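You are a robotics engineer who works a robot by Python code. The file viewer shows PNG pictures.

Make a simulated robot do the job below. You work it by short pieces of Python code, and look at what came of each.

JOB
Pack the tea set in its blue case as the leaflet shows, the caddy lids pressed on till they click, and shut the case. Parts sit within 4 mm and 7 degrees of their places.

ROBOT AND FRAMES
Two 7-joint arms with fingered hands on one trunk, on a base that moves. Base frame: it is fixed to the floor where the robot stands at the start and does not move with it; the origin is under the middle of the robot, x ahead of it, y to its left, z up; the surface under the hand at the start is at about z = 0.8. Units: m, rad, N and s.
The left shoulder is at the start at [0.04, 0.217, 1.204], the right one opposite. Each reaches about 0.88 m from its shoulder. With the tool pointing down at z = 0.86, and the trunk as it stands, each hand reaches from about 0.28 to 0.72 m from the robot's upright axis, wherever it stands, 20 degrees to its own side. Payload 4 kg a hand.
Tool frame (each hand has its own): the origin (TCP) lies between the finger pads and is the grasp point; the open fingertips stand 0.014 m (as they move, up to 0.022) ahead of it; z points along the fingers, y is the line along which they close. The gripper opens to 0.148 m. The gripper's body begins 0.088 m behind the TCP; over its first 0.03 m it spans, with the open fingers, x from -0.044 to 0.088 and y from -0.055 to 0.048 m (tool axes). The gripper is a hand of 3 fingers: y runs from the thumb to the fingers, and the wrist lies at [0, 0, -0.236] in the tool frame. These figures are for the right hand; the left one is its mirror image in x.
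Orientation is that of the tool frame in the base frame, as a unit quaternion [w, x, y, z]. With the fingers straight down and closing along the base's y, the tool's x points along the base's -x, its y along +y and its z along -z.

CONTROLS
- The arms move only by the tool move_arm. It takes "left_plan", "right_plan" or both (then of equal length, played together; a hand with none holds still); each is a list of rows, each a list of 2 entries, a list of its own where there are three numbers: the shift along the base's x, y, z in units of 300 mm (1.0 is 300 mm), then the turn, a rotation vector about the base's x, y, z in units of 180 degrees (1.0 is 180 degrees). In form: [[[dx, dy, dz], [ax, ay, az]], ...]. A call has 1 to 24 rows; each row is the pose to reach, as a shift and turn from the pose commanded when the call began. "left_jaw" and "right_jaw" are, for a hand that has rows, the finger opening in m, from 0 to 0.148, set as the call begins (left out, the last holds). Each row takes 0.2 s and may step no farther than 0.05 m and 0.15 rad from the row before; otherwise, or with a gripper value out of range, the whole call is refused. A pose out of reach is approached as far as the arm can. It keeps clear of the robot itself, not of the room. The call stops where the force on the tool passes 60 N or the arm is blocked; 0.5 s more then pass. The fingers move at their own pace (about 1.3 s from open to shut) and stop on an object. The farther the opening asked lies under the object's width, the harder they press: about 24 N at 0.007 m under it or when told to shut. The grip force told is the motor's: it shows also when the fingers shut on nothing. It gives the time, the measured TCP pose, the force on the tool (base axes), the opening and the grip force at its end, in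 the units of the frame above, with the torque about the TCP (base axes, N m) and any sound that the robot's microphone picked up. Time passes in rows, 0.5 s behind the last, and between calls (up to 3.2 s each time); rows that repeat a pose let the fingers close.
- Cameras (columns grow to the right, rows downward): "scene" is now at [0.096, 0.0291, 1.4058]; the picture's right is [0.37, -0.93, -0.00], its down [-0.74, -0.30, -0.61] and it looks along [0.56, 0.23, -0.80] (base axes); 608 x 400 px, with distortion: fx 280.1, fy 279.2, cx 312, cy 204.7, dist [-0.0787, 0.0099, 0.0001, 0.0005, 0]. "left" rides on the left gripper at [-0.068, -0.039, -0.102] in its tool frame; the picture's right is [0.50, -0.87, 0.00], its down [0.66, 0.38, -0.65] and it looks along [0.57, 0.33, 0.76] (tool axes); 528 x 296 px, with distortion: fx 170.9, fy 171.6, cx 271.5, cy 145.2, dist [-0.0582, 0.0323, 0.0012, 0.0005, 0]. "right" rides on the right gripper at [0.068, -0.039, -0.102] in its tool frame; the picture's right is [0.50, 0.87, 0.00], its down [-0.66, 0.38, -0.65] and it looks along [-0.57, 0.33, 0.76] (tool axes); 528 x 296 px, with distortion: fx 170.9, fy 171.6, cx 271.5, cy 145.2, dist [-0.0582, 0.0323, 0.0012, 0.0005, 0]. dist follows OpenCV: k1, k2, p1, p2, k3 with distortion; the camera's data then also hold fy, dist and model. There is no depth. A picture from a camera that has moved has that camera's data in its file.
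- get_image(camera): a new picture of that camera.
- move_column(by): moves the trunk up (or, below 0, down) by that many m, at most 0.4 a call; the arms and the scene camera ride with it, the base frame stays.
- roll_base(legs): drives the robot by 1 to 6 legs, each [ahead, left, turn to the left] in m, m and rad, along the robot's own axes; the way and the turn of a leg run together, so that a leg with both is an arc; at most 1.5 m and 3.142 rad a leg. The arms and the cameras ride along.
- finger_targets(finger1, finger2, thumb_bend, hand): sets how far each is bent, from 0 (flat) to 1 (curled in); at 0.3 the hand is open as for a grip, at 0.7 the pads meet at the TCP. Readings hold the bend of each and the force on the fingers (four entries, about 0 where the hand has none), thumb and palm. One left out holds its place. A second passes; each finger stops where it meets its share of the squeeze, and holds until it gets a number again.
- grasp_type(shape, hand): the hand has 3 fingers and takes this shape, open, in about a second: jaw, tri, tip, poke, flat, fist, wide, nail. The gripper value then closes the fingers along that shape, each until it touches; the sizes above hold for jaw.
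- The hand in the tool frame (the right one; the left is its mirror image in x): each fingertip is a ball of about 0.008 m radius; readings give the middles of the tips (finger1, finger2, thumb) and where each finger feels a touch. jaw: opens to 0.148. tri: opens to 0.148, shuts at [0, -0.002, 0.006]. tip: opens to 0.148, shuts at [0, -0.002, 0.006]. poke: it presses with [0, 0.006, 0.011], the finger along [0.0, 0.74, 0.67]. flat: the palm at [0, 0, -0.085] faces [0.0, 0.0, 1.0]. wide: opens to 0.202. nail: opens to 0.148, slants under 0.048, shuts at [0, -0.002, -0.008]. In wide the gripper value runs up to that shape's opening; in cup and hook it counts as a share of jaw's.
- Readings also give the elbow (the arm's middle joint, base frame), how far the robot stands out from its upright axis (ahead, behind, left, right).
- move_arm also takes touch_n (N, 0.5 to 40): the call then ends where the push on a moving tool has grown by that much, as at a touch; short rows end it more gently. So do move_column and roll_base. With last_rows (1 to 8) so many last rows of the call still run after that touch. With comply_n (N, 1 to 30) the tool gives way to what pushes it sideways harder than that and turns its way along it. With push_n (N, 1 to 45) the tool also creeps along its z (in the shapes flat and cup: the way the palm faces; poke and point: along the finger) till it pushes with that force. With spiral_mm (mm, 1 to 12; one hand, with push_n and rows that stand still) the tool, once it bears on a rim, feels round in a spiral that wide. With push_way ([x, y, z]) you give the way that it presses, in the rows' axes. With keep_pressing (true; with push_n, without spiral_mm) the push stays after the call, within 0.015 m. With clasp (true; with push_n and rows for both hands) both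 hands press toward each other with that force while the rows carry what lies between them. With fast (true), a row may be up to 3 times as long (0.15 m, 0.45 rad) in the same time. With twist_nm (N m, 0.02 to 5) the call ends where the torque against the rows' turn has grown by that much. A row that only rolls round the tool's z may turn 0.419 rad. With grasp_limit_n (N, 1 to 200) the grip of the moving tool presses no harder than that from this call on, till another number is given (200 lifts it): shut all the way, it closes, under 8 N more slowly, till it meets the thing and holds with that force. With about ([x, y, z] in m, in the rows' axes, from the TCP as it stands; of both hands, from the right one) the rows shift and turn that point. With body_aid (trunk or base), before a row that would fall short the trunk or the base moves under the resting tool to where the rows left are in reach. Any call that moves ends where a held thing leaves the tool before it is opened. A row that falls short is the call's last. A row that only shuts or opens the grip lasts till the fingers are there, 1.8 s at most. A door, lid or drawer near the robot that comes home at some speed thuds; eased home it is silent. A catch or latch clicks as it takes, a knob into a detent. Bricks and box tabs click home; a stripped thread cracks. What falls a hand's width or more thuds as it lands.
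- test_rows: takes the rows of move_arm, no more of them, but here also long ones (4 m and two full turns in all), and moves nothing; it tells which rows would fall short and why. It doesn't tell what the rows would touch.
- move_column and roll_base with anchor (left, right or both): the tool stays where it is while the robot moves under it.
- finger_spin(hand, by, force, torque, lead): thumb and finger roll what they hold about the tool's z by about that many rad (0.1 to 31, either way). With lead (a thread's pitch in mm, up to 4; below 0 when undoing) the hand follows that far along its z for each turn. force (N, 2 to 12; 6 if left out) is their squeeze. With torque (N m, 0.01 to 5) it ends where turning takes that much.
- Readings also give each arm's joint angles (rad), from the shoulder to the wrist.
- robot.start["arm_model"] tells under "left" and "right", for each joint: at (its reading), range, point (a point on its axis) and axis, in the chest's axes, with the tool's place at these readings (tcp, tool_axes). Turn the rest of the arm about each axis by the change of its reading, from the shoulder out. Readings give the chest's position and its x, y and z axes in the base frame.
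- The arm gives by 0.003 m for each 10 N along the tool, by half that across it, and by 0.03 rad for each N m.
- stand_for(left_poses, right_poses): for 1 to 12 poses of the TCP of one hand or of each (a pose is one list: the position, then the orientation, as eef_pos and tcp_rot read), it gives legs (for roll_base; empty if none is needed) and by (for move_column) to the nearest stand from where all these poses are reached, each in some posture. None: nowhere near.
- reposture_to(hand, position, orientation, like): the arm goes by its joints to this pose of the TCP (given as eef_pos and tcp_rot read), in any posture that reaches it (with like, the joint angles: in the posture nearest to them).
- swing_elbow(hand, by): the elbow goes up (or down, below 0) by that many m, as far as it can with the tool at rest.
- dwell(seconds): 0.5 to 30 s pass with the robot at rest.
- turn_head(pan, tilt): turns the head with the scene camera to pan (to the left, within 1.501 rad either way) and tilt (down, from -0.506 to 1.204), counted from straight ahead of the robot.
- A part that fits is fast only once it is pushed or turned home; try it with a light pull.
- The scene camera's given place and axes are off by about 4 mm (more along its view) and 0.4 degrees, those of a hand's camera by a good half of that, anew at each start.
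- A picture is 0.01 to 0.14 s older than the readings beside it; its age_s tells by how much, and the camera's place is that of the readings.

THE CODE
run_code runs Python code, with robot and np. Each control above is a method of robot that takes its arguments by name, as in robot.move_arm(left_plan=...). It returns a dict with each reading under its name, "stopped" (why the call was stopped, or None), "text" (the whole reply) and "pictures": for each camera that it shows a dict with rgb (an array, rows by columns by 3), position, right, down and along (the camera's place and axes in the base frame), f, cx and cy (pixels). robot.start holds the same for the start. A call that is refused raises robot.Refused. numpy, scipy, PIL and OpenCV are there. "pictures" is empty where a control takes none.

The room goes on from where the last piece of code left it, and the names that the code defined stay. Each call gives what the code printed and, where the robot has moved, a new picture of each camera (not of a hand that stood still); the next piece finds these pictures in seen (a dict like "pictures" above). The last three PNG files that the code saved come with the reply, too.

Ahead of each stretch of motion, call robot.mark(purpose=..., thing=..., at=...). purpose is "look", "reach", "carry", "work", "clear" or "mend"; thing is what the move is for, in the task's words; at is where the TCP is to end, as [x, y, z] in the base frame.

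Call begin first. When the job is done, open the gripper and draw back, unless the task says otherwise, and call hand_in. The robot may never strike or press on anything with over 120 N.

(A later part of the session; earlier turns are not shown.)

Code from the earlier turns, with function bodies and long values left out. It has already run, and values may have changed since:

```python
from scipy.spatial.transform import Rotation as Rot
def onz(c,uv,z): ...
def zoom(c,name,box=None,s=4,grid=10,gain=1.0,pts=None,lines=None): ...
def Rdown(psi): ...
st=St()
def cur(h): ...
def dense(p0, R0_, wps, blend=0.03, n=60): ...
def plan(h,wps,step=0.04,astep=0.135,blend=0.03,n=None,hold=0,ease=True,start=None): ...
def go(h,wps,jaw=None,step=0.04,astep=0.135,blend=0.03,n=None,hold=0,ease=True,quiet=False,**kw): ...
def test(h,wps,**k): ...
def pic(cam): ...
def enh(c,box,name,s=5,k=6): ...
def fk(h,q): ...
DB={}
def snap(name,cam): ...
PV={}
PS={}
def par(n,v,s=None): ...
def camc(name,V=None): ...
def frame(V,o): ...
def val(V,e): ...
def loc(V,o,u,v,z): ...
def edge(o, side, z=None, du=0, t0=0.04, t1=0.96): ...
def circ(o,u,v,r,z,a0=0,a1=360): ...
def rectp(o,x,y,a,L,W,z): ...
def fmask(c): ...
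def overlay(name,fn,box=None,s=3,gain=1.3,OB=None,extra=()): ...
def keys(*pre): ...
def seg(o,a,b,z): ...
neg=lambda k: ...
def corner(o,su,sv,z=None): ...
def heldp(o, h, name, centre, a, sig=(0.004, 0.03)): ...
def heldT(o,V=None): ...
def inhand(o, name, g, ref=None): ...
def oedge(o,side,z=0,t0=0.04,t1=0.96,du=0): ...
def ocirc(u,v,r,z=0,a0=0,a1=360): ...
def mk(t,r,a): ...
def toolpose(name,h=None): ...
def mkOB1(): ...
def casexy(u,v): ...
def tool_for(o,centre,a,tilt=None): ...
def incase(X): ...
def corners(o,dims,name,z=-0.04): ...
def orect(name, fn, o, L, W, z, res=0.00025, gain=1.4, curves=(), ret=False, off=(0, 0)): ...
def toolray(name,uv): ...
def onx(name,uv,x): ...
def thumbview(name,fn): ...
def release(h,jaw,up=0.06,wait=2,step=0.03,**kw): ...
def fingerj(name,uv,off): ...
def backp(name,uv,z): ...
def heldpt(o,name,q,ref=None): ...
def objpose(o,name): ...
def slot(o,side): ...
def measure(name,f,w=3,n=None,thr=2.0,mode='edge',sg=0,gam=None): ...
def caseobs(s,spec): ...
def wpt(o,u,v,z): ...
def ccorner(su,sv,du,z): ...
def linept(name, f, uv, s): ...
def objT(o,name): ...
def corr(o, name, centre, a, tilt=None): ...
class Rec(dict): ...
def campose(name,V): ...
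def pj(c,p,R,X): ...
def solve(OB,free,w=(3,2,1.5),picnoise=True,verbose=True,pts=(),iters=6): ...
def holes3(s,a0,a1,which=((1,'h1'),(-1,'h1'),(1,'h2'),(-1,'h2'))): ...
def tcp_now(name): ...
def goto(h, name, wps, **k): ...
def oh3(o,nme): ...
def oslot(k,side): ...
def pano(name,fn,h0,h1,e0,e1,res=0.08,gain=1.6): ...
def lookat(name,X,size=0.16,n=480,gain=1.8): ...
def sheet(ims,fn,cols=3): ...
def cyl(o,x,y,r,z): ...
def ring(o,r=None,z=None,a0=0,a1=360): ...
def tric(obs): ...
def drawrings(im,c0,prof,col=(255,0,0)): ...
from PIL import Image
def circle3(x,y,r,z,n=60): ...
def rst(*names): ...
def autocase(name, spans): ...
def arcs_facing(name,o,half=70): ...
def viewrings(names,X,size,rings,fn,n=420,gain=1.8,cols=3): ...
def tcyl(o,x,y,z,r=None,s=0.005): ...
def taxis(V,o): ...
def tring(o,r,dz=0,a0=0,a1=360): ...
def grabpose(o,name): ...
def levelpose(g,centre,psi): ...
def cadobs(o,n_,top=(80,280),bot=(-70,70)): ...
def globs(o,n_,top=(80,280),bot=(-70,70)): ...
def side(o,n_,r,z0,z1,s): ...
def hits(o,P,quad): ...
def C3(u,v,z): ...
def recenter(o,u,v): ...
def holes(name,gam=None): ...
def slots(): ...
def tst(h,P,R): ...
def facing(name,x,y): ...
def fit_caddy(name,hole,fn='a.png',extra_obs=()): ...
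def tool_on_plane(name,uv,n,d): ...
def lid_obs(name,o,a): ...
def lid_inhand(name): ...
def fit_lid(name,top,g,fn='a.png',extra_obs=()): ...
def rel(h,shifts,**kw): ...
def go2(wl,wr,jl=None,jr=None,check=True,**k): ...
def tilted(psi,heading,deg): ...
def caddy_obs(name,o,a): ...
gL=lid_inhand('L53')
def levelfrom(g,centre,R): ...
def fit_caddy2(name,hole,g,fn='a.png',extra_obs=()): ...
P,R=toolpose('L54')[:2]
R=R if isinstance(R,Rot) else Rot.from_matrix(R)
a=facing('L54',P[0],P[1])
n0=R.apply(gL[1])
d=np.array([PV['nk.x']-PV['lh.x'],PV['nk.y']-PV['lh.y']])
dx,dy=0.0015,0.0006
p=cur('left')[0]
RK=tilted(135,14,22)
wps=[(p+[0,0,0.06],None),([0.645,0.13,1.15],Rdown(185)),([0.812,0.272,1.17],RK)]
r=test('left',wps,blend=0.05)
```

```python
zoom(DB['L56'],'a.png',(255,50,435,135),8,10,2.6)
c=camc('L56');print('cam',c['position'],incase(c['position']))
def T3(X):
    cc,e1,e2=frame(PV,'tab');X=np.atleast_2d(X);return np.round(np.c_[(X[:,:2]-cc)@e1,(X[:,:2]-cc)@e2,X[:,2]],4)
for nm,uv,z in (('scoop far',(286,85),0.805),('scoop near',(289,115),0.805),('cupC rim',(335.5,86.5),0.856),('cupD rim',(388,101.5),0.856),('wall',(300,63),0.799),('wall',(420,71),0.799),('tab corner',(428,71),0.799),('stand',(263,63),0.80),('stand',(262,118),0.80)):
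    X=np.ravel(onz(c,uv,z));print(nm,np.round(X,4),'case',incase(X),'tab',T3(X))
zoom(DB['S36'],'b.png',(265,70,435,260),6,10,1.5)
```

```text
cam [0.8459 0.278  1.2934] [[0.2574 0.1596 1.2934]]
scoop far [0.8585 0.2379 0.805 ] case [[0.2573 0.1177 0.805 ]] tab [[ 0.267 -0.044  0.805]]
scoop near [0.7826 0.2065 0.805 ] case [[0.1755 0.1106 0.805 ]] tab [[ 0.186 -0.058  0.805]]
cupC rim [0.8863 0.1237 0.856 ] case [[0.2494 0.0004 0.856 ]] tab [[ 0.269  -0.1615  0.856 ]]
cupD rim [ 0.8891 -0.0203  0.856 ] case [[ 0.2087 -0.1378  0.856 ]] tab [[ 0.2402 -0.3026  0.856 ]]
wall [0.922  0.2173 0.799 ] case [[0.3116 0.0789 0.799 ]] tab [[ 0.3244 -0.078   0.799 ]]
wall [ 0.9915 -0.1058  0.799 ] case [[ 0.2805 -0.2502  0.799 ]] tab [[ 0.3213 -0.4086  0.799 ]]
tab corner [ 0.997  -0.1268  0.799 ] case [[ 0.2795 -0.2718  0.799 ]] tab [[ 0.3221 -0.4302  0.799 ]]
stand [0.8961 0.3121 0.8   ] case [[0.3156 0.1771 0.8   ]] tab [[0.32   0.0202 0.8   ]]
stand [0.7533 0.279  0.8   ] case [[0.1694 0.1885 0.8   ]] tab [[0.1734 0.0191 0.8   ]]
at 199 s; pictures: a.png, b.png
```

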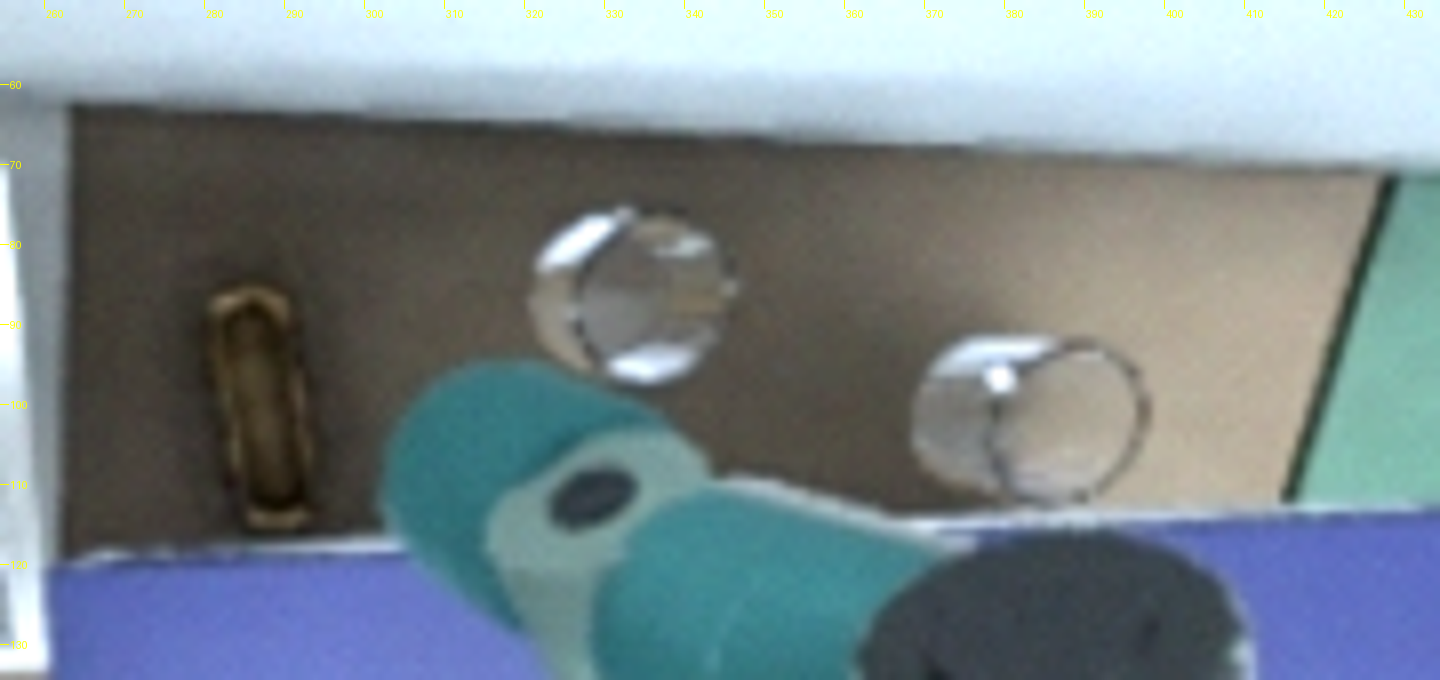

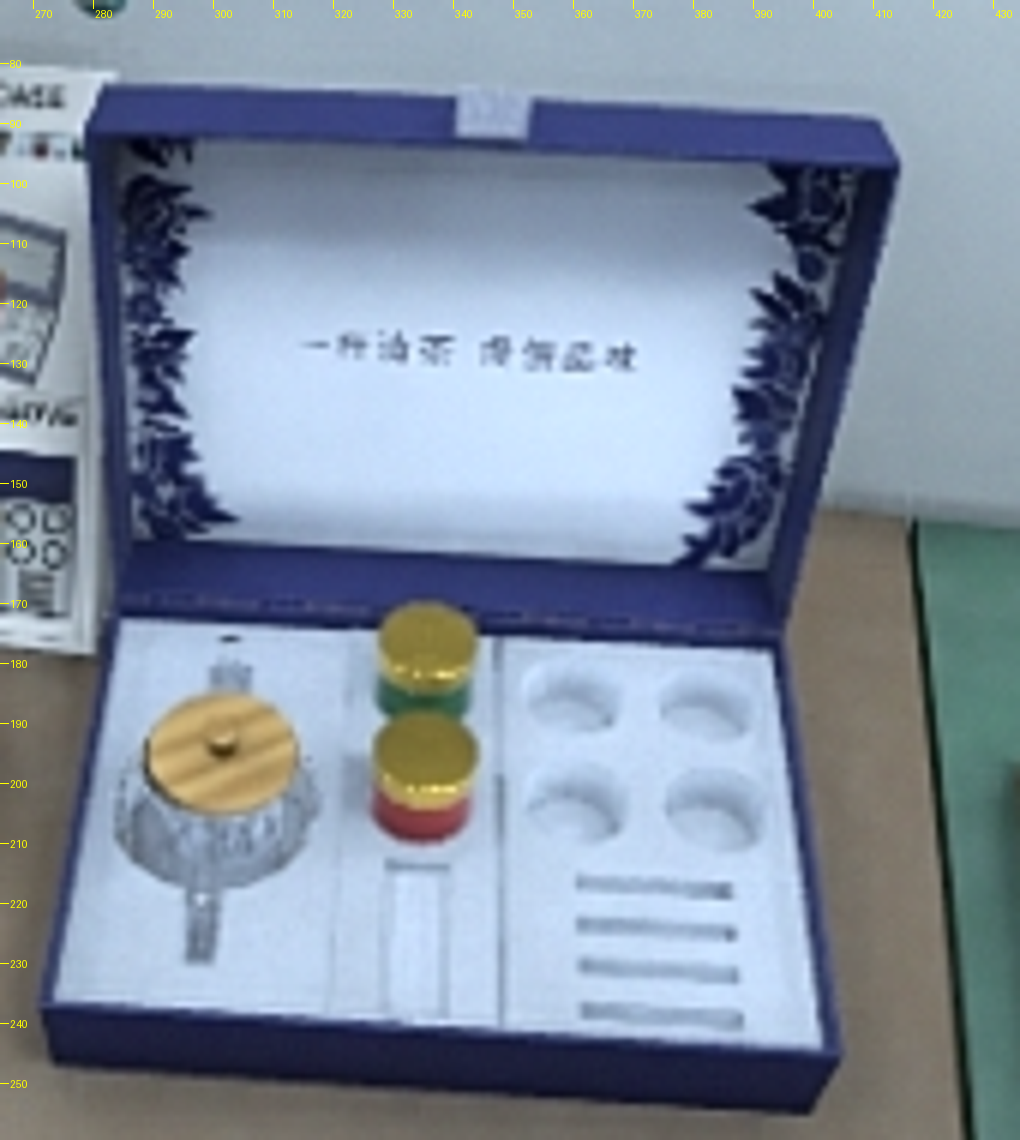

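```python
am=robot.start['arm_model']
for h in('left',):
    print(type(am[h]));print(am[h])
print(st.r['text'])
par('lid.a',np.radians(100),0.1);par('lid.D',0.056,0.01);par('lid.L',0.2464,0.002);par('lid.hu',0.123,0.002);par('lid.hz',0.853,0.002)
def lidpt(V,s,d,v,th=None):
    th=V['lid.a'] if th is None else th;s=np.atleast_1d(s).astype(float);d=np.atleast_1d(d)+0*s;v=np.atleast_1d(v)+0*s
    return loc(V,'case',V['lid.hu']-s*np.cos(th)+d*np.sin(th),v,V['lid.hz']+s*np.sin(th)+d*np.cos(th))
def lidedge(s,d,v):
    def f(V,t):
        g=lambda q,full:(q[0]+(q[1]-q[0])*t)*full if isinstance(q,tuple) else q*full+0*t
        return lidpt(V,g(s,V['lid.L']),g(d,V['lid.D']),g(v,V['case.W']/2))
    return f
OB=[('L56',lidedge(1,1,(0.6,0.98)),dict(thr=4)),('L56',lidedge(1,1,(-0.98,-0.3)),dict(thr=4)),('L56',lidedge(1,0,(0.35,0.85)),dict(thr=4)),('L56',lidedge(1,0,(-0.98,-0.3)),dict(thr=4)),
('S36',lidedge(1,1,(0.15,0.98)),dict(thr=8)),('S36',lidedge(1,1,(-0.98,-0.15)),dict(thr=8)),('S36',lidedge(1,0,(0.2,0.7)),dict(thr=8)),('S36',lidedge(1,0,(-0.6,-0.2)),dict(thr=8)),('S36',lidedge((0.1,0.95),0,-1),dict(thr=8))]
overlay('L56','b.png',(240,50,528,220),5,2.0,OB=OB)
solve(OB,['lid.a','lid.D'],w=(7,4,2))
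overlay('L56','a.png',(240,50,528,220),5,2.0)
```

```text
<class 'dict'>
{'at': [1.82265, 0.99152, -1.36188, 2.19004, -2.04902, 2.29947, -1.15192], 'range': [[-1.15192, 2.96706], [-0.40143, 2.56563], [-2.56563, 2.56563], [0.03491, 2.51327], [-2.86234, 2.86234], [-2.86234, 2.86234], [-3.00197, 3.00197]], 'point': [[0.0349, 0.1455, 0.0011], [0.0349, 0.2156, 0.0011], [0.0929, 0.3073, 0.0164], [0.2505, 0.5051, 0.0643], [0.3026, 0.4343, 0.0971], [0.3583, 0.2602, 0.1445], [0.3587, 0.2602, 0.0895]], 'axis': [[0.0, -1.0, -0.0008], [-0.2532, -0.0008, 0.9674], [-0.5295, -0.8368, -0.1393], [0.4156, -0.1128, -0.9025], [-0.2948, 0.922, -0.2509], [0.3484, 0.7908, 0.5032], [-0.0075, -0.0005, 1.0]], 'slides': [False, False, False, False, False, False, False], 'tcp': [0.3601, 0.2603, -0.0912], 'tool_axes': [[-1.0, 0.0, -0.0076], [0.0, 1.0, 0.0005], [0.0075, 0.0005, -1.0]]}
time_s: 198.9
left_eef_pos: [0.8119, 0.2713, 1.1706]
left_tcp_rot: [0.185, -0.378, 0.907, -0.03]
left_wrist_force: [0.6, -0.1, -0.3]
left_moment: [0.0, 0.01, 0.01]
left_finger_gap: 0.0585
left_grasp_force: 0.0
left_shape: jaw
left_bend: [0.55, 0.55, 0.54]
left_finger forces: [0.1, 0.1, 0.0, 0.1, 0.1, 0.0]
left_fingertips: [[-0.0324, 0.018, 0.0064], [0.0326, 0.02, 0.0064], [-0.0006, -0.0374, 0.0066]]
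left_joint angles: [1.803, 0.496, -1.772, 0.684, -1.997, 1.58, -1.058]
left_elbow: [0.444, 0.2696, 1.3597]
right_eef_pos: [0.47, -0.2711, 1.0302]
right_tcp_rot: [0.001, -0.191, 0.982, -0.002]
right_wrist_force: [-0.2, 0.9, 0.4]
right_moment: [0.02, -0.03, 0.01]
right_finger_gap: 0.0592
right_grasp_force: 0.0
right_shape: jaw
right_bend: [0.54, 0.54, 0.54]
right_finger forces: [0.0, 0.0, 0.0, 0.0, 0.0, 0.0]
right_fingertips: [[0.0318, 0.0193, 0.006], [-0.0327, 0.0196, 0.0055], [-0.0003, -0.0378, 0.0069]]
right_joint angles: [1.539, 0.768, -1.6, 2.22, -2.227, 1.874, 2.04]
right_elbow: [0.3991, -0.5434, 1.2777]
left joints allow a turn about the tool's z of: [1.92, -4.189]
trunk travel left (down, up): [-0.458, 0.048]
robot x, y, heading: [0.0747, -0.0877, -0.002]
stands out: [0.793, 0.276, 0.434, 0.513]
chest position: [0.0825, -0.0938, 1.2873]
chest axes: [[1.0, -0.0008, -0.0051], [0.0008, 1.0, -0.0001], [0.0051, 0.0001, 1.0]]
head pan, tilt: [0.38, 0.915]
median |res| px: {'L56': 0.35, 'S36': 0.36} lost [] pts []
lid.a=98.94(0.14)  lid.D=56.0(0.2)
at 199 s; pictures: b.png, a.png
```

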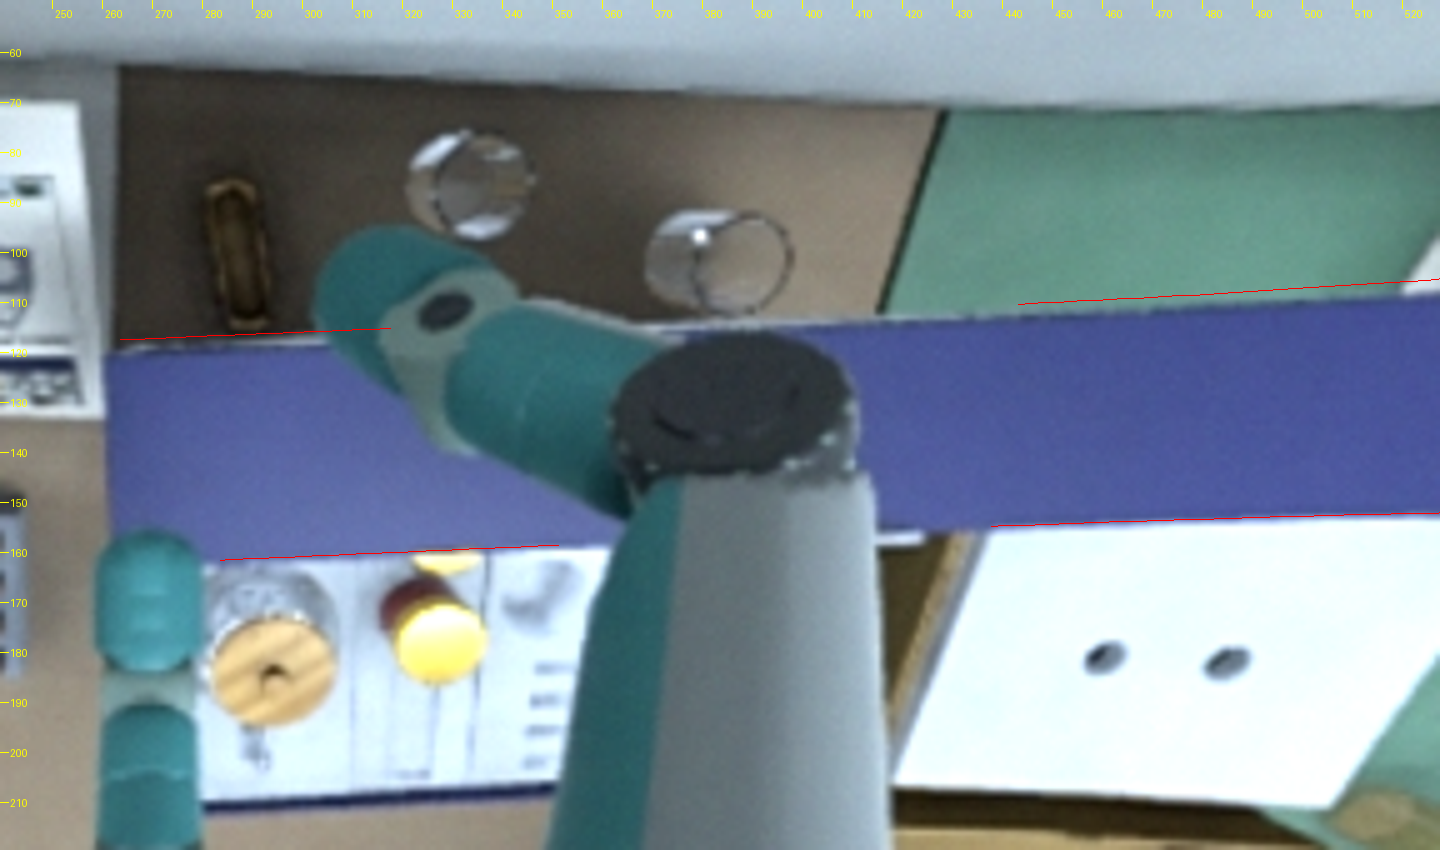

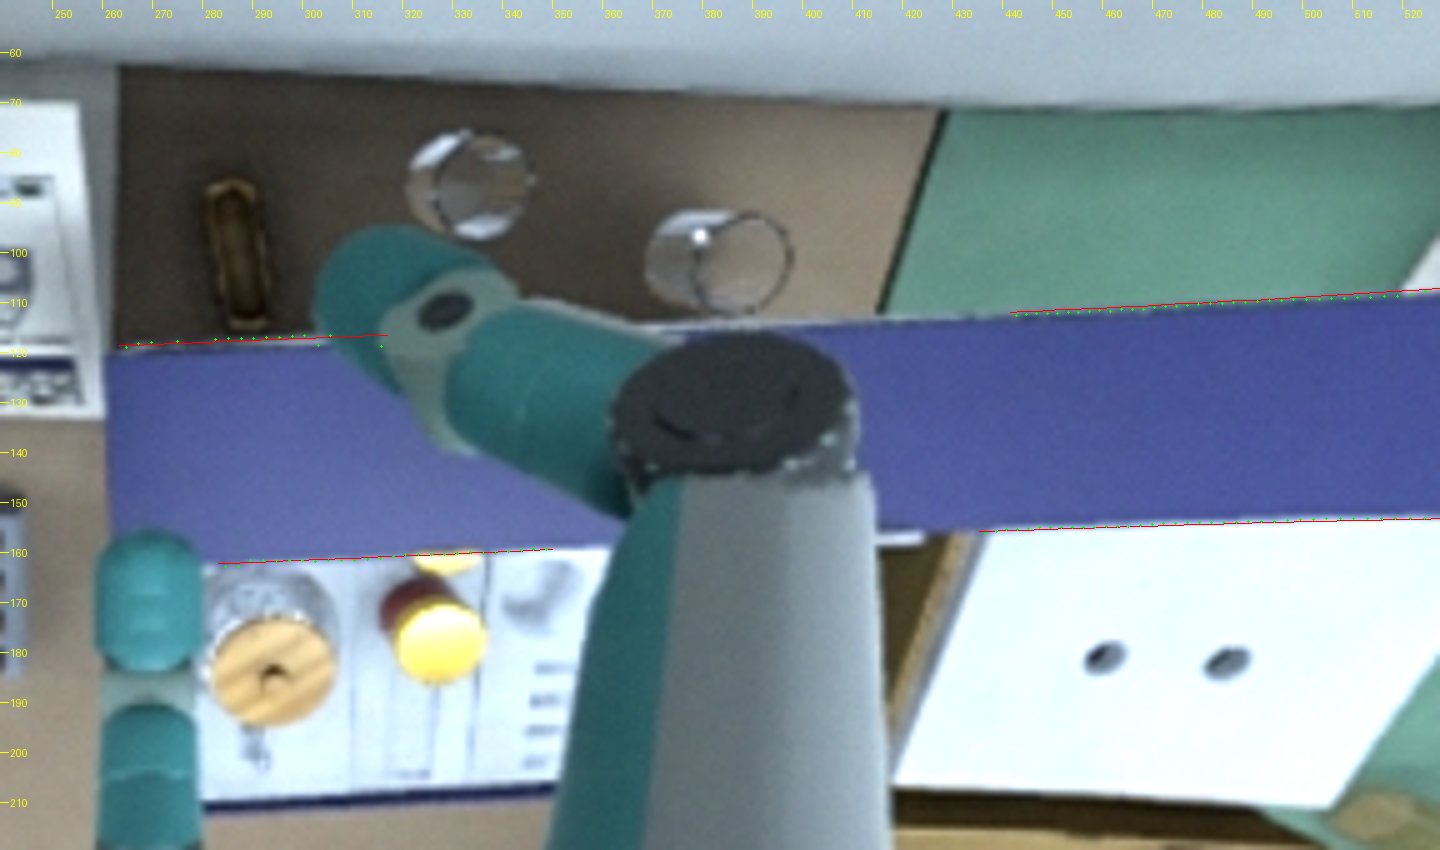

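```python
rectp('rob',0.0747,-0.0877,0,0.4,0.4,0.8)
cv=[circle3(0.0747,-0.0877,r_,0.8) for r_ in(0.2,0.25)]+[edge('tab','u-',z=0.799)]
ims=[orect(n_,None,'rob',0.7,0.7,0.80,res=0.0016,gain=2.6,curves=cv) for n_ in('L27','L31','L36','R24','R29','L33')]
sheet(ims,'a.png',3)
ims=[Image.fromarray(np.clip(np.asarray(DB[n_]['rgb']).astype(float)*2.4,0,255).astype(np.uint8)).resize((700,392),Image.LANCZOS) for n_ in('L27','L31','L36','R29','L1','R0')]
sheet(ims,'b.png',2)
```

```text
at 199 s; pictures: a.png, b.png
```

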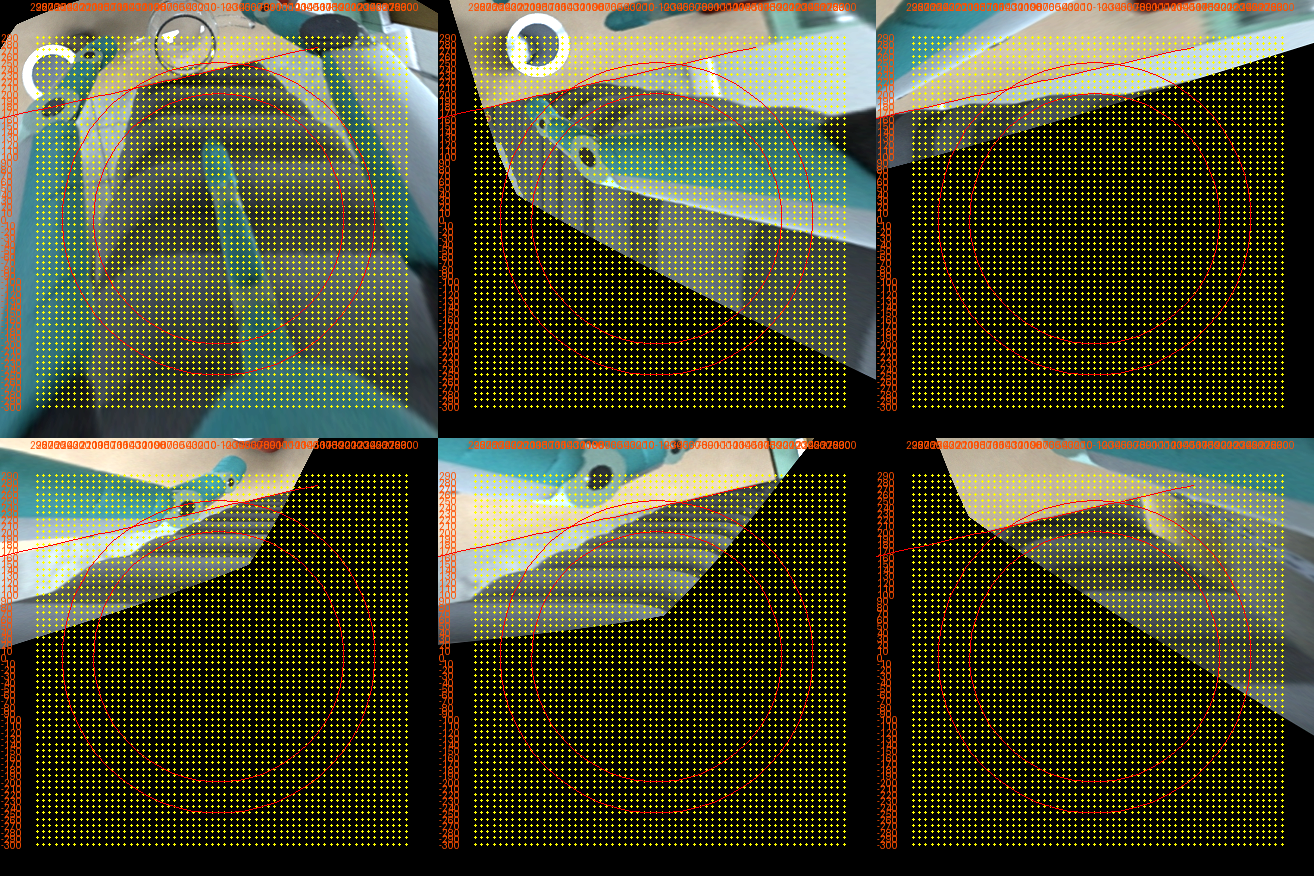

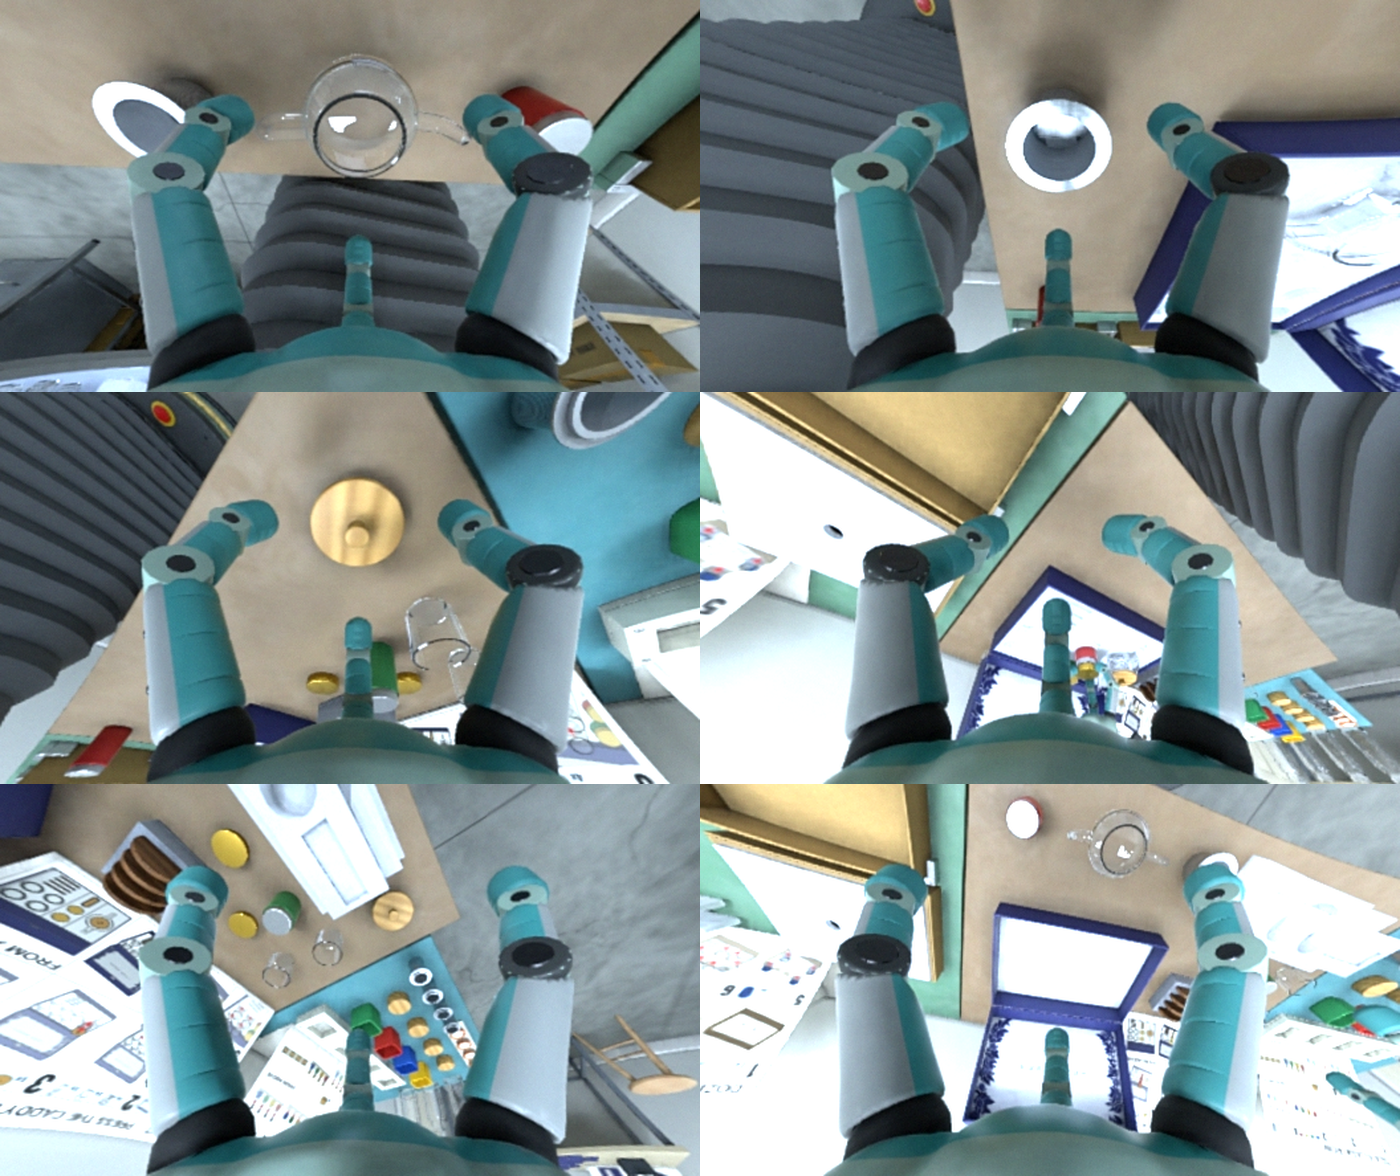

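```python
def joints(name,th,fi,sg=1):
    out=[]
    for uv in th:
        q=tool_on_plane(name,uv,[1,0,0],-0.009*sg);out.append((round(-q[1],4),round(q[2],4)))
    for uv in fi:
        q=tool_on_plane(name,uv,[-0.5*sg,-0.866,0],0.009);out.append((round(q@[-0.866*sg,0.5,0],4),round(q[2],4)))
    return out
print('r .082',joints('R14',[(130,126),(145,82)],[(399,126),(388,83)],-1))
print('r .070',joints('L27',[(417,129),(377,91)],[(127,129),(157,88)]))
print('r .057',joints('L36',[(411,128),(355,101)],[(137,129),(173,94)]))
print('r .041',joints('L46',[(390,128),(334,109)],[(151,129),(194,101)]))
print('r .029',joints('L43',[(375,130),(318,116)],[(165,131),(208,106)]))
print('r .016',joints('L37',[(355,136),(303,121)],[(187,135),(226,113)]))
AX=np.array([0.0747,-0.0877,0])
def asif(P,R,turn,dz=0,shift=(0,0)):
    Q=Rot.from_euler('z',-turn,degrees=True);return AX+Q.apply(np.array(P)-AX-[shift[0],shift[1],0])-[0,0,dz],Q*R
def tsts(h,poses):
    p0,R0=cur(h);rows=[[[float(x) for x in (np.array(P)-p0)/0.3],[float(x) for x in (R*R0.inv()).as_rotvec()/np.pi]] for P,R in poses]
    return robot.test_rows(**{h+'_plan':rows})['text'].split('\n')[0][:330]
ca=np.degrees(PV['case.a'])
def toolR(phi,yawc,roll):
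    # tool tilted by phi toward case heading yawc; roll: heading of tool y relative to that
    return tilted(ca+yawc+roll,ca+yawc,phi)
for phi in(38,42,46,50):
    print('open',phi,tsts('right',[([0.6,-0.15,1.15],toolR(phi,3,180)),(C3(0.19,-0.115,1.045),toolR(phi,3,180))]))
for phi,yw in((55,0),(55,25),(60,40),(45,25)):
    P,R=C3(-0.115,-0.13,0.92),toolR(phi,yw,180)
    print('low',phi,yw,tsts('right',[(P,R)]));print('   turned',tsts('right',[(P,R),asif(P,R,-22),asif(P,R,-45)]))
```

```text
r .082 [(np.float64(0.0663), np.float64(-0.0452)), (np.float64(0.0777), np.float64(-0.0123)), (np.float64(0.0683), np.float64(-0.0471)), (np.float64(0.0792), np.float64(-0.0166))]
r .070 [(np.float64(0.0682), np.float64(-0.0534)), (np.float64(0.0689), np.float64(-0.0213)), (np.float64(0.0657), np.float64(-0.0513)), (np.float64(0.0707), np.float64(-0.0188))]
r .057 [(np.float64(0.0687), np.float64(-0.0522)), (np.float64(0.0595), np.float64(-0.0215)), (np.float64(0.0629), np.float64(-0.0486)), (np.float64(0.0629), np.float64(-0.0161))]
r .041 [(np.float64(0.0635), np.float64(-0.0471)), (np.float64(0.0486), np.float64(-0.0186)), (np.float64(0.0598), np.float64(-0.0449)), (np.float64(0.0529), np.float64(-0.0127))]
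r .029 [(np.float64(0.0573), np.float64(-0.0448)), (np.float64(0.0375), np.float64(-0.0173)), (np.float64(0.057), np.float64(-0.045)), (np.float64(0.0471), np.float64(-0.0136))]
r .016 [(np.float64(0.0503), np.float64(-0.0444)), (np.float64(0.0299), np.float64(-0.0168)), (np.float64(0.0468), np.float64(-0.0411)), (np.float64(0.0343), np.float64(-0.0111))]
open 38 right hand would fall short: row 2 (row 2: the arm is stretched; short by 0.018 m and 0.0 rad; no clear posture reaches the last pose from here; it does with the base 0.1 m ahead and 0.0 to the left; with body_aid the robot looks for a place from which the rows are in reach)
open 42 right hand would fall short: row 2 (row 2: the arm is stretched; short by 0.006 m and 0.0 rad; no clear posture reaches the last pose from here; it does with the base 0.1 m ahead and 0.0 to the left; with body_aid the robot looks for a place from which the rows are in reach)
open 46 every row is in reach
open 50 every row is in reach
low 55 0 right hand would fall short: row 1 (row 1: joint 3, 5 at its end (1 is at the shoulder); short by 0.086 m and 0.663 rad; another posture of the arm reaches the last pose; with body_aid the robot looks for a place from which the rows are in reach)
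   turned right hand would fall short: row 1, 2, 3 (row 1: joint 3, 5 at its end (1 is at the shoulder); short by 0.086 m and 0.663 rad; another posture of the arm reaches the last pose; with body_aid the robot looks for a place from which the rows are in reach)
low 55 25 right hand would fall short: row 1 (row 1: joint 5 at its end (1 is at the shoulder); short by 0.112 m and 1.03 rad; another posture of the arm reaches the last pose; with body_aid the robot looks for a place from which the rows are in reach)
   turned right hand would fall short: row 1, 2, 3 (row 1: joint 5 at its end (1 is at the shoulder); short by 0.112 m and 1.03 rad; another posture of the arm reaches the last pose; with body_aid the robot looks for a place from which the rows are in reach)
low 60 40 right hand would fall short: row 1 (row 1: joint 5 at its end (1 is at the shoulder); short by 0.126 m and 1.309 rad; another posture of the arm reaches the last pose; with body_aid the robot looks for a place from which the rows are in reach)
   turned right hand would fall short: row 1, 2, 3 (row 1: joint 5 at its end (1 is at the shoulder); short by 0.126 m and 1.309 rad; another posture of the arm reaches the last pose; with body_aid the robot looks for a place from which the rows are in reach)
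low 45 25 right hand would fall short: row 1 (row 1: joint 5 at its end (1 is at the shoulder); short by 0.079 m and 0.716 rad; another posture of the arm reaches the last pose; with body_aid the robot looks for a place from which the rows are in reach)
   turned right hand would fall short: row 1, 2, 3 (row 1: joint 5 at its end (1 is at the shoulder); short by 0.079 m and 0.716 rad; another posture of the arm reaches the last pose; with body_aid the robot looks for a place from which the rows are in reach)
at 199 s; pictures: scene
```

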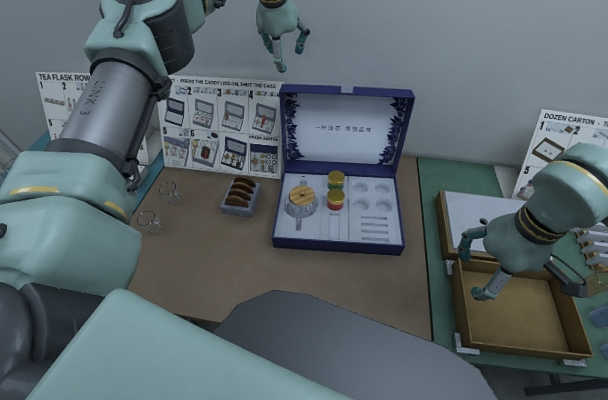

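```python
def skew(a): return np.array([[0,-a[2],a[1]],[a[2],0,-a[0]],[-a[1],a[0],0]])
AM={h:{k:np.array(v,float) for k,v in am[h].items() if k!='slides'} for h in('left','right')}
for h in AM: AM[h]['axis']/=np.linalg.norm(AM[h]['axis'],axis=1,keepdims=True);AM[h]['K']=[skew(a) for a in AM[h]['axis']]
def chest(r=None):
    r=r or st.r;return np.array(r['chest position'],float),Rot.from_matrix(np.array(r['chest axes'],float).T).as_matrix()
def fk(h,q,ch):
    M=AM[h];p=ch[0].copy();R=ch[1].copy();pts=[];axs=[]
    for i in range(7):
        pt=p+R@M['point'][i];pts.append(pt);axs.append(R@M['axis'][i]);d=q[i]-M['at'][i];K=M['K'][i]
        R2=R@(np.eye(3)+np.sin(d)*K+(1-np.cos(d))*K@K);p=pt-R2@M['point'][i];R=R2
    return p+R@M['tcp'],R@M['tool_axes'].T,np.array(pts),np.array(axs)
for h in('left','right'):
    P,R,pts,axs=fk(h,st.r[h+'_joint angles'],chest());print(P-cur(h)[0],(Rot.from_matrix(R)*cur(h)[1].inv()).magnitude(),pts[3],st.r[h+'_elbow'])
print(AM['right']['range'])
def swivel(pts,h):
    S,E,W=pts[1],pts[3],pts[5];n=(W-S)/np.linalg.norm(W-S);up=np.array([0,0,1.])-n*n[2];up/=np.linalg.norm(up);out=np.cross(up,n)*(1 if h=='left' else -1);e=E-S
    return np.arctan2(e@out,e@up)
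def ik(h,P,R,q0,ch,sw=None,it=60):
    q=np.array(q0,float);Rm=R.as_matrix()
    for k in range(it):
        p,Rc_,pts,axs=fk(h,q,ch);e=np.r_[np.array(P)-p,0.3*Rot.from_matrix(Rm@Rc_.T).as_rotvec()];J=np.r_[np.cross(axs,p-pts).T,0.3*axs.T]
        if sw is not None:
            s0=swivel(pts,h);js=np.zeros(7)
            for i in range(4):
                q2=q.copy();q2[i]+=1e-5;js[i]=((swivel(fk(h,q2,ch)[2],h)-s0+np.pi)%(2*np.pi)-np.pi)/1e-5
            e=np.r_[e,0.1*((sw-s0+np.pi)%(2*np.pi)-np.pi)];J=np.r_[J,0.1*js[None]]
        if np.linalg.norm(e)<2e-5: break
        dq=J.T@np.linalg.solve(J@J.T+1e-5*np.eye(len(e)),e);q+=dq*min(1,0.35/np.abs(dq).max())
    return q,np.linalg.norm(e),pts
for n_ in('L27','L31','L36','L43','L46','L56'):
    r=DB[n_]['r'];pts=fk('left',r['left_joint angles'],chest(r))[2];print(n_,'swivel',round(np.degrees(swivel(pts,'left'))),r['left_joint angles'])
for n_ in('R0','R24','R26','R29'):
    r=DB[n_]['r'];pts=fk('right',r['right_joint angles'],chest(r))[2];print(n_,'swivel',round(np.degrees(swivel(pts,'right'))),r['right_joint angles'])
q0=np.array(st.r['right_joint angles'])
for phi,yw in((45,3),(55,25),(35,25),(35,0),(60,40)):
    P,R=(C3(0.19,-0.115,1.045) if yw==3 else C3(-0.115,-0.13,0.92)),toolR(phi,yw,180);q=q0
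    for sw in(50,70,90,110,130,150):
        q,e,pts=ik('right',P,R,q,chest(),np.radians(sw));print(phi,yw,sw,np.round(q,2),round(e,4),np.round(pts[3],2))
```

```text
[-0.0051 -0.0007  0.0037] 0.00442649623969152 [0.4454 0.2694 1.3594] [0.444, 0.2696, 1.3597]
[-0.0049 -0.0007  0.0029] 0.00643787306748674 [ 0.4005 -0.5436  1.2777] [0.3991, -0.5434, 1.2777]
[[-1.1519  2.9671]
 [-0.4014  2.5656]
 [-2.5656  2.5656]
 [ 0.0349  2.5133]
 [-2.8623  2.8623]
 [-2.8623  2.8623]
 [-3.002   3.002 ]]
L27 swivel 83 [1.559, 0.407, -1.777, 2.372, -2.267, 1.731, 0.677]
L31 swivel 83 [1.1, 0.974, -1.752, 2.499, -2.74, 1.759, 1.876]
L36 swivel 51 [1.08, 1.758, -1.869, 1.744, -1.864, 0.911, 1.326]
L43 swivel 95 [1.321, 0.295, -1.492, 0.845, -2.274, 1.693, 1.613]
L46 swivel 78 [1.04, 1.143, -1.435, 1.208, -2.035, 1.375, 1.332]
L56 swivel 82 [1.803, 0.496, -1.772, 0.684, -1.997, 1.58, -1.058]
Traceback (most recent call last):
  File "code122", line 33, in <module>
    r=DB[n_]['r'];pts=fk('right',r['right_joint angles'],chest(r))[2];print(n_,'swivel',round(np.degrees(swivel(pts,'right'))),r['right_joint angles'])
      ~~~~~~^^^^^
KeyError: 'r'
at 199 s; pictures: none, as the robot has not moved
```

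```python
for n_ in('R24','R26','R29'):
    r=DB[n_]['r'];pts=fk('right',r['right_joint angles'],chest(r))[2];print(n_,'swivel',round(np.degrees(swivel(pts,'right'))),r['right_joint angles'])
q0=np.array(st.r['right_joint angles'])
for phi,yw in((45,3),(55,25),(35,25),(35,0),(60,40)):
    P,R=(C3(0.19,-0.115,1.045) if yw==3 else C3(-0.115,-0.13,0.92)),toolR(phi,yw,180);q=q0
    for sw in(50,70,90,110,130,150):
        q,e,pts=ik('right',P,R,q,chest(),np.radians(sw));print(phi,yw,sw,np.round(q,2),round(e,4),np.round(pts[3],2))
```

```text
R24 swivel 89 [1.251, 0.504, -1.796, 2.25, -2.674, 1.695, 2.304]
R26 swivel 96 [1.312, -0.314, -1.604, 0.646, -2.255, 1.506, 1.553]
R29 swivel 89 [1.539, 0.768, -1.6, 2.218, -2.227, 1.874, 2.04]
45 3 50 [ 1.51 -0.32 -2.29  0.23 -1.25  0.69  0.07] 0.0 [ 0.45 -0.17  1.25]
45 3 70 [ 1.48 -0.31 -1.95  0.22 -1.63  0.74  0.07] 0.0 [ 0.45 -0.17  1.25]
45 3 90 [ 1.45 -0.3  -1.61  0.22 -1.99  0.8   0.06] 0.0 [ 0.45 -0.18  1.24]
45 3 110 [ 1.41 -0.3  -1.28  0.22 -2.33  0.84  0.02] 0.0 [ 0.45 -0.17  1.24]
45 3 130 [ 1.38 -0.32 -0.94  0.22 -2.65  0.88 -0.03] 0.0 [ 0.45 -0.17  1.24]
45 3 150 [ 1.36 -0.34 -0.6   0.22 -2.97  0.91 -0.09] 0.0 [ 0.45 -0.17  1.24]
55 25 50 [ 1.56  0.38 -2.46  2.02 -3.71  0.99  1.86] 0.0 [ 0.46 -0.43  1.26]
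55 25 70 [ 1.35  0.55 -2.13  2.02 -3.51  0.91  1.44] 0.0 [ 0.43 -0.48  1.2 ]
55 25 90 [ 1.06  0.64 -1.73  2.02 -3.3   0.9   0.98] 0.0 [ 0.39 -0.51  1.13]
55 25 110 [ 0.74  0.62 -1.3   2.02 -3.13  0.97  0.51] 0.0 [ 0.33 -0.5   1.06]
55 25 130 [ 0.47  0.51 -0.92  2.02 -3.05  1.09  0.08] 0.0 [ 0.28 -0.47  1.  ]
55 25 150 [ 0.28  0.32 -0.6   2.02 -3.04  1.26 -0.33] 0.0 [ 0.24 -0.41  0.96]
35 25 50 [ 1.7   0.29 -2.4   1.95 -2.9   0.72  1.5 ] 0.0 [ 0.47 -0.4   1.31]
35 25 70 [ 1.49  0.45 -2.08  1.95 -2.76  0.91  1.01] 0.0 [ 0.46 -0.45  1.25]
35 25 90 [ 1.23  0.53 -1.71  1.95 -2.77  1.15  0.61] 0.0 [ 0.43 -0.47  1.17]
35 25 110 [ 0.94  0.52 -1.32  1.95 -2.86  1.4   0.25] 0.0 [ 0.39 -0.47  1.1 ]
35 25 130 [ 0.68  0.41 -0.97  1.95 -3.02  1.64 -0.11] 0.0 [ 0.35 -0.43  1.03]
35 25 150 [ 0.49  0.24 -0.66  1.95 -3.24  1.87 -0.49] 0.0 [ 0.31 -0.38  0.98]
35 0 50 [ 1.7   0.14 -2.39  1.99 -2.89  1.13  1.78] 0.0 [ 0.48 -0.34  1.31]
35 0 70 [ 1.5   0.3  -2.1   1.99 -2.94  1.34  1.4 ] 0.0 [ 0.47 -0.4   1.25]
35 0 90 [ 1.25  0.39 -1.77  1.99 -3.06  1.56  1.03] 0.0 [ 0.45 -0.42  1.17]
35 0 110 [ 0.97  0.4  -1.43  1.99 -3.23  1.76  0.65] 0.0 [ 0.41 -0.43  1.1 ]
35 0 130 [ 0.72  0.32 -1.09  1.99 -3.44  1.94  0.27] 0.0 [ 0.36 -0.4   1.03]
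35 0 150 [ 0.5   0.18 -0.8   1.99 -3.66  2.06 -0.1 ] 0.0 [ 0.31 -0.35  0.98]
60 40 50 [ 1.52  0.49 -2.44  1.89 -4.08  0.64  2.14] 0.0 [ 0.45 -0.47  1.25]
60 40 70 [ 1.3   0.64 -2.07  1.89 -3.64  0.43  1.6 ] 0.0 [ 0.41 -0.51  1.19]
60 40 90 [ 1.    0.71 -1.63  1.89 -2.94  0.41  0.69] 0.0 [ 0.36 -0.53  1.13]
60 40 110 [ 0.68  0.67 -1.18  1.89 -2.55  0.6  -0.  ] 0.0 [ 0.32 -0.52  1.06]
60 40 130 [ 0.44  0.54 -0.79  1.89 -2.49  0.87 -0.44] 0.0 [ 0.27 -0.48  1.  ]
60 40 150 [ 0.28  0.34 -0.47  1.89 -2.57  1.16 -0.79] 0.0 [ 0.24 -0.42  0.96]
at 199 s; pictures: none, as the robot has not moved
```

```python
FT=dict(r=[.016,.029,.041,.057,.070,.082],t=[(.0503,-.0444,.0299,-.0168),(.0573,-.0448,.0375,-.0173),(.0635,-.0471,.0486,-.0186),(.0675,-.051,.0595,-.0215),(.069,-.053,.0689,-.0213),(.070,-.052,.078,-.018)],f=[(.0468,-.0411,.0343,-.0111),(.057,-.045,.0471,-.0136),(.0598,-.0449,.0529,-.0127),(.0629,-.0486,.0629,-.0161),(.0657,-.0513,.0707,-.0188),(.0683,-.05,.0792,-.018)])
def finger(kind,ang,r,n=8):
    J=[np.interp(r,FT['r'],np.array(FT[kind])[:,i]) for i in range(4)];K=np.array([(.04,-.098,.013),(J[0],J[1],.011),(J[2],J[3],.009),(r,.006,.008)])
    S=np.vstack([K[i]+(K[i+1]-K[i])*np.linspace(0,1,n+1)[:,None] for i in range(3)]);a=np.radians(ang)
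    return np.c_[S[:,0]*np.cos(a),S[:,0]*np.sin(a),S[:,1],S[:,2]]
def handmodel(h,r,rt=None):
    sg=1 if h=='right' else -1
    body=[(0.03*np.cos(a),0.03*np.sin(a),z,0.024) for a in np.arange(0,6.28,.52) for z in(-.112,-.13)]+[(0,0,z,0.042) for z in(-.15,-.18,-.21)]+[(0,0,-.236,.055)]
    return dict(thumb=finger('t',-90,rt or r),fcam=finger('f',90-60*sg,r),ffar=finger('f',90+60*sg,r),body=np.array(body),cam=np.array([(.068*sg,-.039,-.112,.02),(.05*sg,-.029,-.13,.015)]))
def boxd(X,lo,hi):
    q=np.maximum(np.array(lo)-X,X-np.array(hi));return np.linalg.norm(np.maximum(q,0),axis=1)+np.minimum(q.max(1),0)
def tocase(X):
    cc,e1,e2=frame(PV,'case');return np.c_[(X[:,:2]-cc)@e1,(X[:,:2]-cc)@e2,X[:,2]]
def tolid(X,th):
    Y=tocase(X);u=Y[:,0]-PV['lid.hu'];z=Y[:,2]-PV['lid.hz'];t=np.radians(th);return np.c_[-u*np.cos(t)+z*np.sin(t),Y[:,1],u*np.sin(t)+z*np.cos(t)]
def lidd(S,P,R,th):
    Y=tolid(P+R.apply(S[:,:3]),th);L,W,D=PV['lid.L'],.1732,.056
    return np.min([boxd(Y,(0,-W,D-.004),(L,W,D)),boxd(Y,(L-.004,-W,0),(L,W,D)),boxd(Y,(0,-W,0),(L,-W+.004,D)),boxd(Y,(0,W-.004,0),(L,W,D)),boxd(Y,(0,-W,0),(.004,W,D)),boxd(Y,(L,-.015,0),(L+.003,.015,D))],axis=0)-S[:,3]
def cased(S,P,R):
    Y=tocase(P+R.apply(S[:,:3]));L,W=.1232,.1732
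    return np.min([boxd(Y,(-L,-W,.79),(L,W,.845)),boxd(Y,(-L,-W,.79),(-L+.004,W,.853)),boxd(Y,(-L,-W,.79),(L,-W+.004,.853)),boxd(Y,(-L,W-.004,.79),(L,W,.853)),boxd(Y,(L-.004,-W,.79),(L,W,.853))],axis=0)-S[:,3]
from scipy.optimize import brentq
def cagepose(HM,th,R,part,eng,vt):
    # fingertip of `part` lies eng inside the lid's front edge (along the lid), at case v=vt, and the finger just touches the lid
    tip=HM[part][-1,:3];t=np.radians(th)
    def pose(d): return lidpt(PV,PV['lid.L']-eng,d,vt,t)[0]-R.apply(tip)
    ds=np.arange(0.13,0.0,-0.0005) if part=='thumb' else np.arange(-0.07,0.045,0.0005)
    for d in ds:
        if lidd(HM[part],pose(d),R,th).min()<=0: return pose(d)
    return None
HM=handmodel('right',0.06)
KF=[(99,49,3,'thumb',.012,-.10),(88,41,4,'thumb',.014,-.10),(78,33,7,'thumb',.016,-.10),(70,32,11,'thumb',.016,-.10),(58,35,20,'fcam',.030,-.145),(45,40,29,'fcam',.026,-.14),(30,47,38,'fcam',.022,-.138),(18,53,43,'fcam',.019,-.135),(10.5,57,45,'fcam',.018,-.135)]
def keyposes(KF,HM):
    out=[]
    for th,phi,yw,part,eng,vt in KF:
        R=toolR(phi,yw,180);P=cagepose(HM,th,R,part,eng,vt);out.append((P,R))
        print(th,np.round(tocase(P[None])[0],3),{k:round(float(lidd(S,P,R,th).min())*1000) for k,S in HM.items()},'case',round(min(cased(S,P,R).min() for S in HM.values())*1000),'thumb tip in lid',np.round(tolid((P+R.apply(HM['thumb'][-1,:3]))[None],th)[0],3),'fcam',np.round(tolid((P+R.apply(HM['fcam'][-1,:3]))[None],th)[0],3))
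    return out
KP=keyposes(KF,HM)
q=np.array(st.r['right_joint angles'])
for P,R in KP:
    q,e,pts=ik('right',P,R,q,chest(),np.radians(92));print(np.round(q,2),round(e,4))
```

```text
99 [ 0.202 -0.102  1.029] {'thumb': 0, 'fcam': -2, 'ffar': 7, 'body': 13, 'cam': 19} case 154 thumb tip in lid [ 0.234 -0.1    0.087] fcam [ 0.159 -0.155  0.043]
88 [ 0.142 -0.103  1.053] {'thumb': 0, 'fcam': 0, 'ffar': 29, 'body': 34, 'cam': 45} case 168 thumb tip in lid [ 0.232 -0.1    0.076] fcam [ 0.176 -0.157  0.01 ]
78 [ 0.09  -0.107  1.065] {'thumb': 0, 'fcam': 3, 'ffar': 26, 'body': 52, 'cam': 65} case 183 thumb tip in lid [ 0.23 -0.1   0.07] fcam [ 0.197 -0.161 -0.007]
70 [ 0.054 -0.11   1.066] {'thumb': 0, 'fcam': 3, 'ffar': 28, 'body': 61, 'cam': 71} case 184 thumb tip in lid [ 0.23  -0.1    0.066] fcam [ 0.208 -0.166 -0.011]
58 [ 0.004 -0.089  1.055] {'thumb': 0, 'fcam': 0, 'ffar': 30, 'body': 68, 'cam': 68} case 173 thumb tip in lid [ 0.233 -0.071  0.064] fcam [ 0.216 -0.145 -0.007]
45 [-0.051 -0.085  1.024] {'thumb': -10, 'fcam': 0, 'ffar': 42, 'body': 68, 'cam': 60} case 141 thumb tip in lid [ 0.236 -0.061  0.053] fcam [ 0.22  -0.14  -0.013]
30 [-0.099 -0.087  0.976] {'thumb': -9, 'fcam': 0, 'ffar': 52, 'body': 62, 'cam': 48} case 91 thumb tip in lid [ 0.243 -0.059  0.048] fcam [ 0.224 -0.138 -0.017]
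18 [-0.125 -0.088  0.931] {'thumb': -9, 'fcam': 0, 'ffar': 57, 'body': 53, 'cam': 38} case 46 thumb tip in lid [ 0.246 -0.06   0.049] fcam [ 0.227 -0.135 -0.021]
10.5 [-0.134 -0.09   0.901] {'thumb': -10, 'fcam': 0, 'ffar': 57, 'body': 47, 'cam': 33} case 16 thumb tip in lid [ 0.244 -0.064  0.051] fcam [ 0.228 -0.135 -0.022]
[ 1.35 -0.41  0.33  0.06 -3.82  0.7  -0.08] 0.1652
[ 1.47 -0.21  1.56 -0.49 -5.32  0.96  0.19] 0.0
[ 1.52 -0.1   1.58 -0.72 -5.34  1.2   0.14] 0.0
[ 1.52 -0.    1.59 -0.93 -5.37  1.24  0.16] 0.0
[ 1.48  0.11  1.57 -1.22 -5.42  1.16  0.24] 0.0
[ 1.39  0.25  1.53 -1.47 -5.5   1.    0.31] 0.0
[ 1.23  0.39  1.5  -1.6  -5.6   0.72  0.32] 0.0
[ 1.07  0.46  1.49 -1.58 -5.64  0.45  0.29] 0.0
[ 0.96  0.48  1.5  -1.51 -5.57  0.26  0.21] 0.0
at 199 s; pictures: none, as the robot has not moved
```

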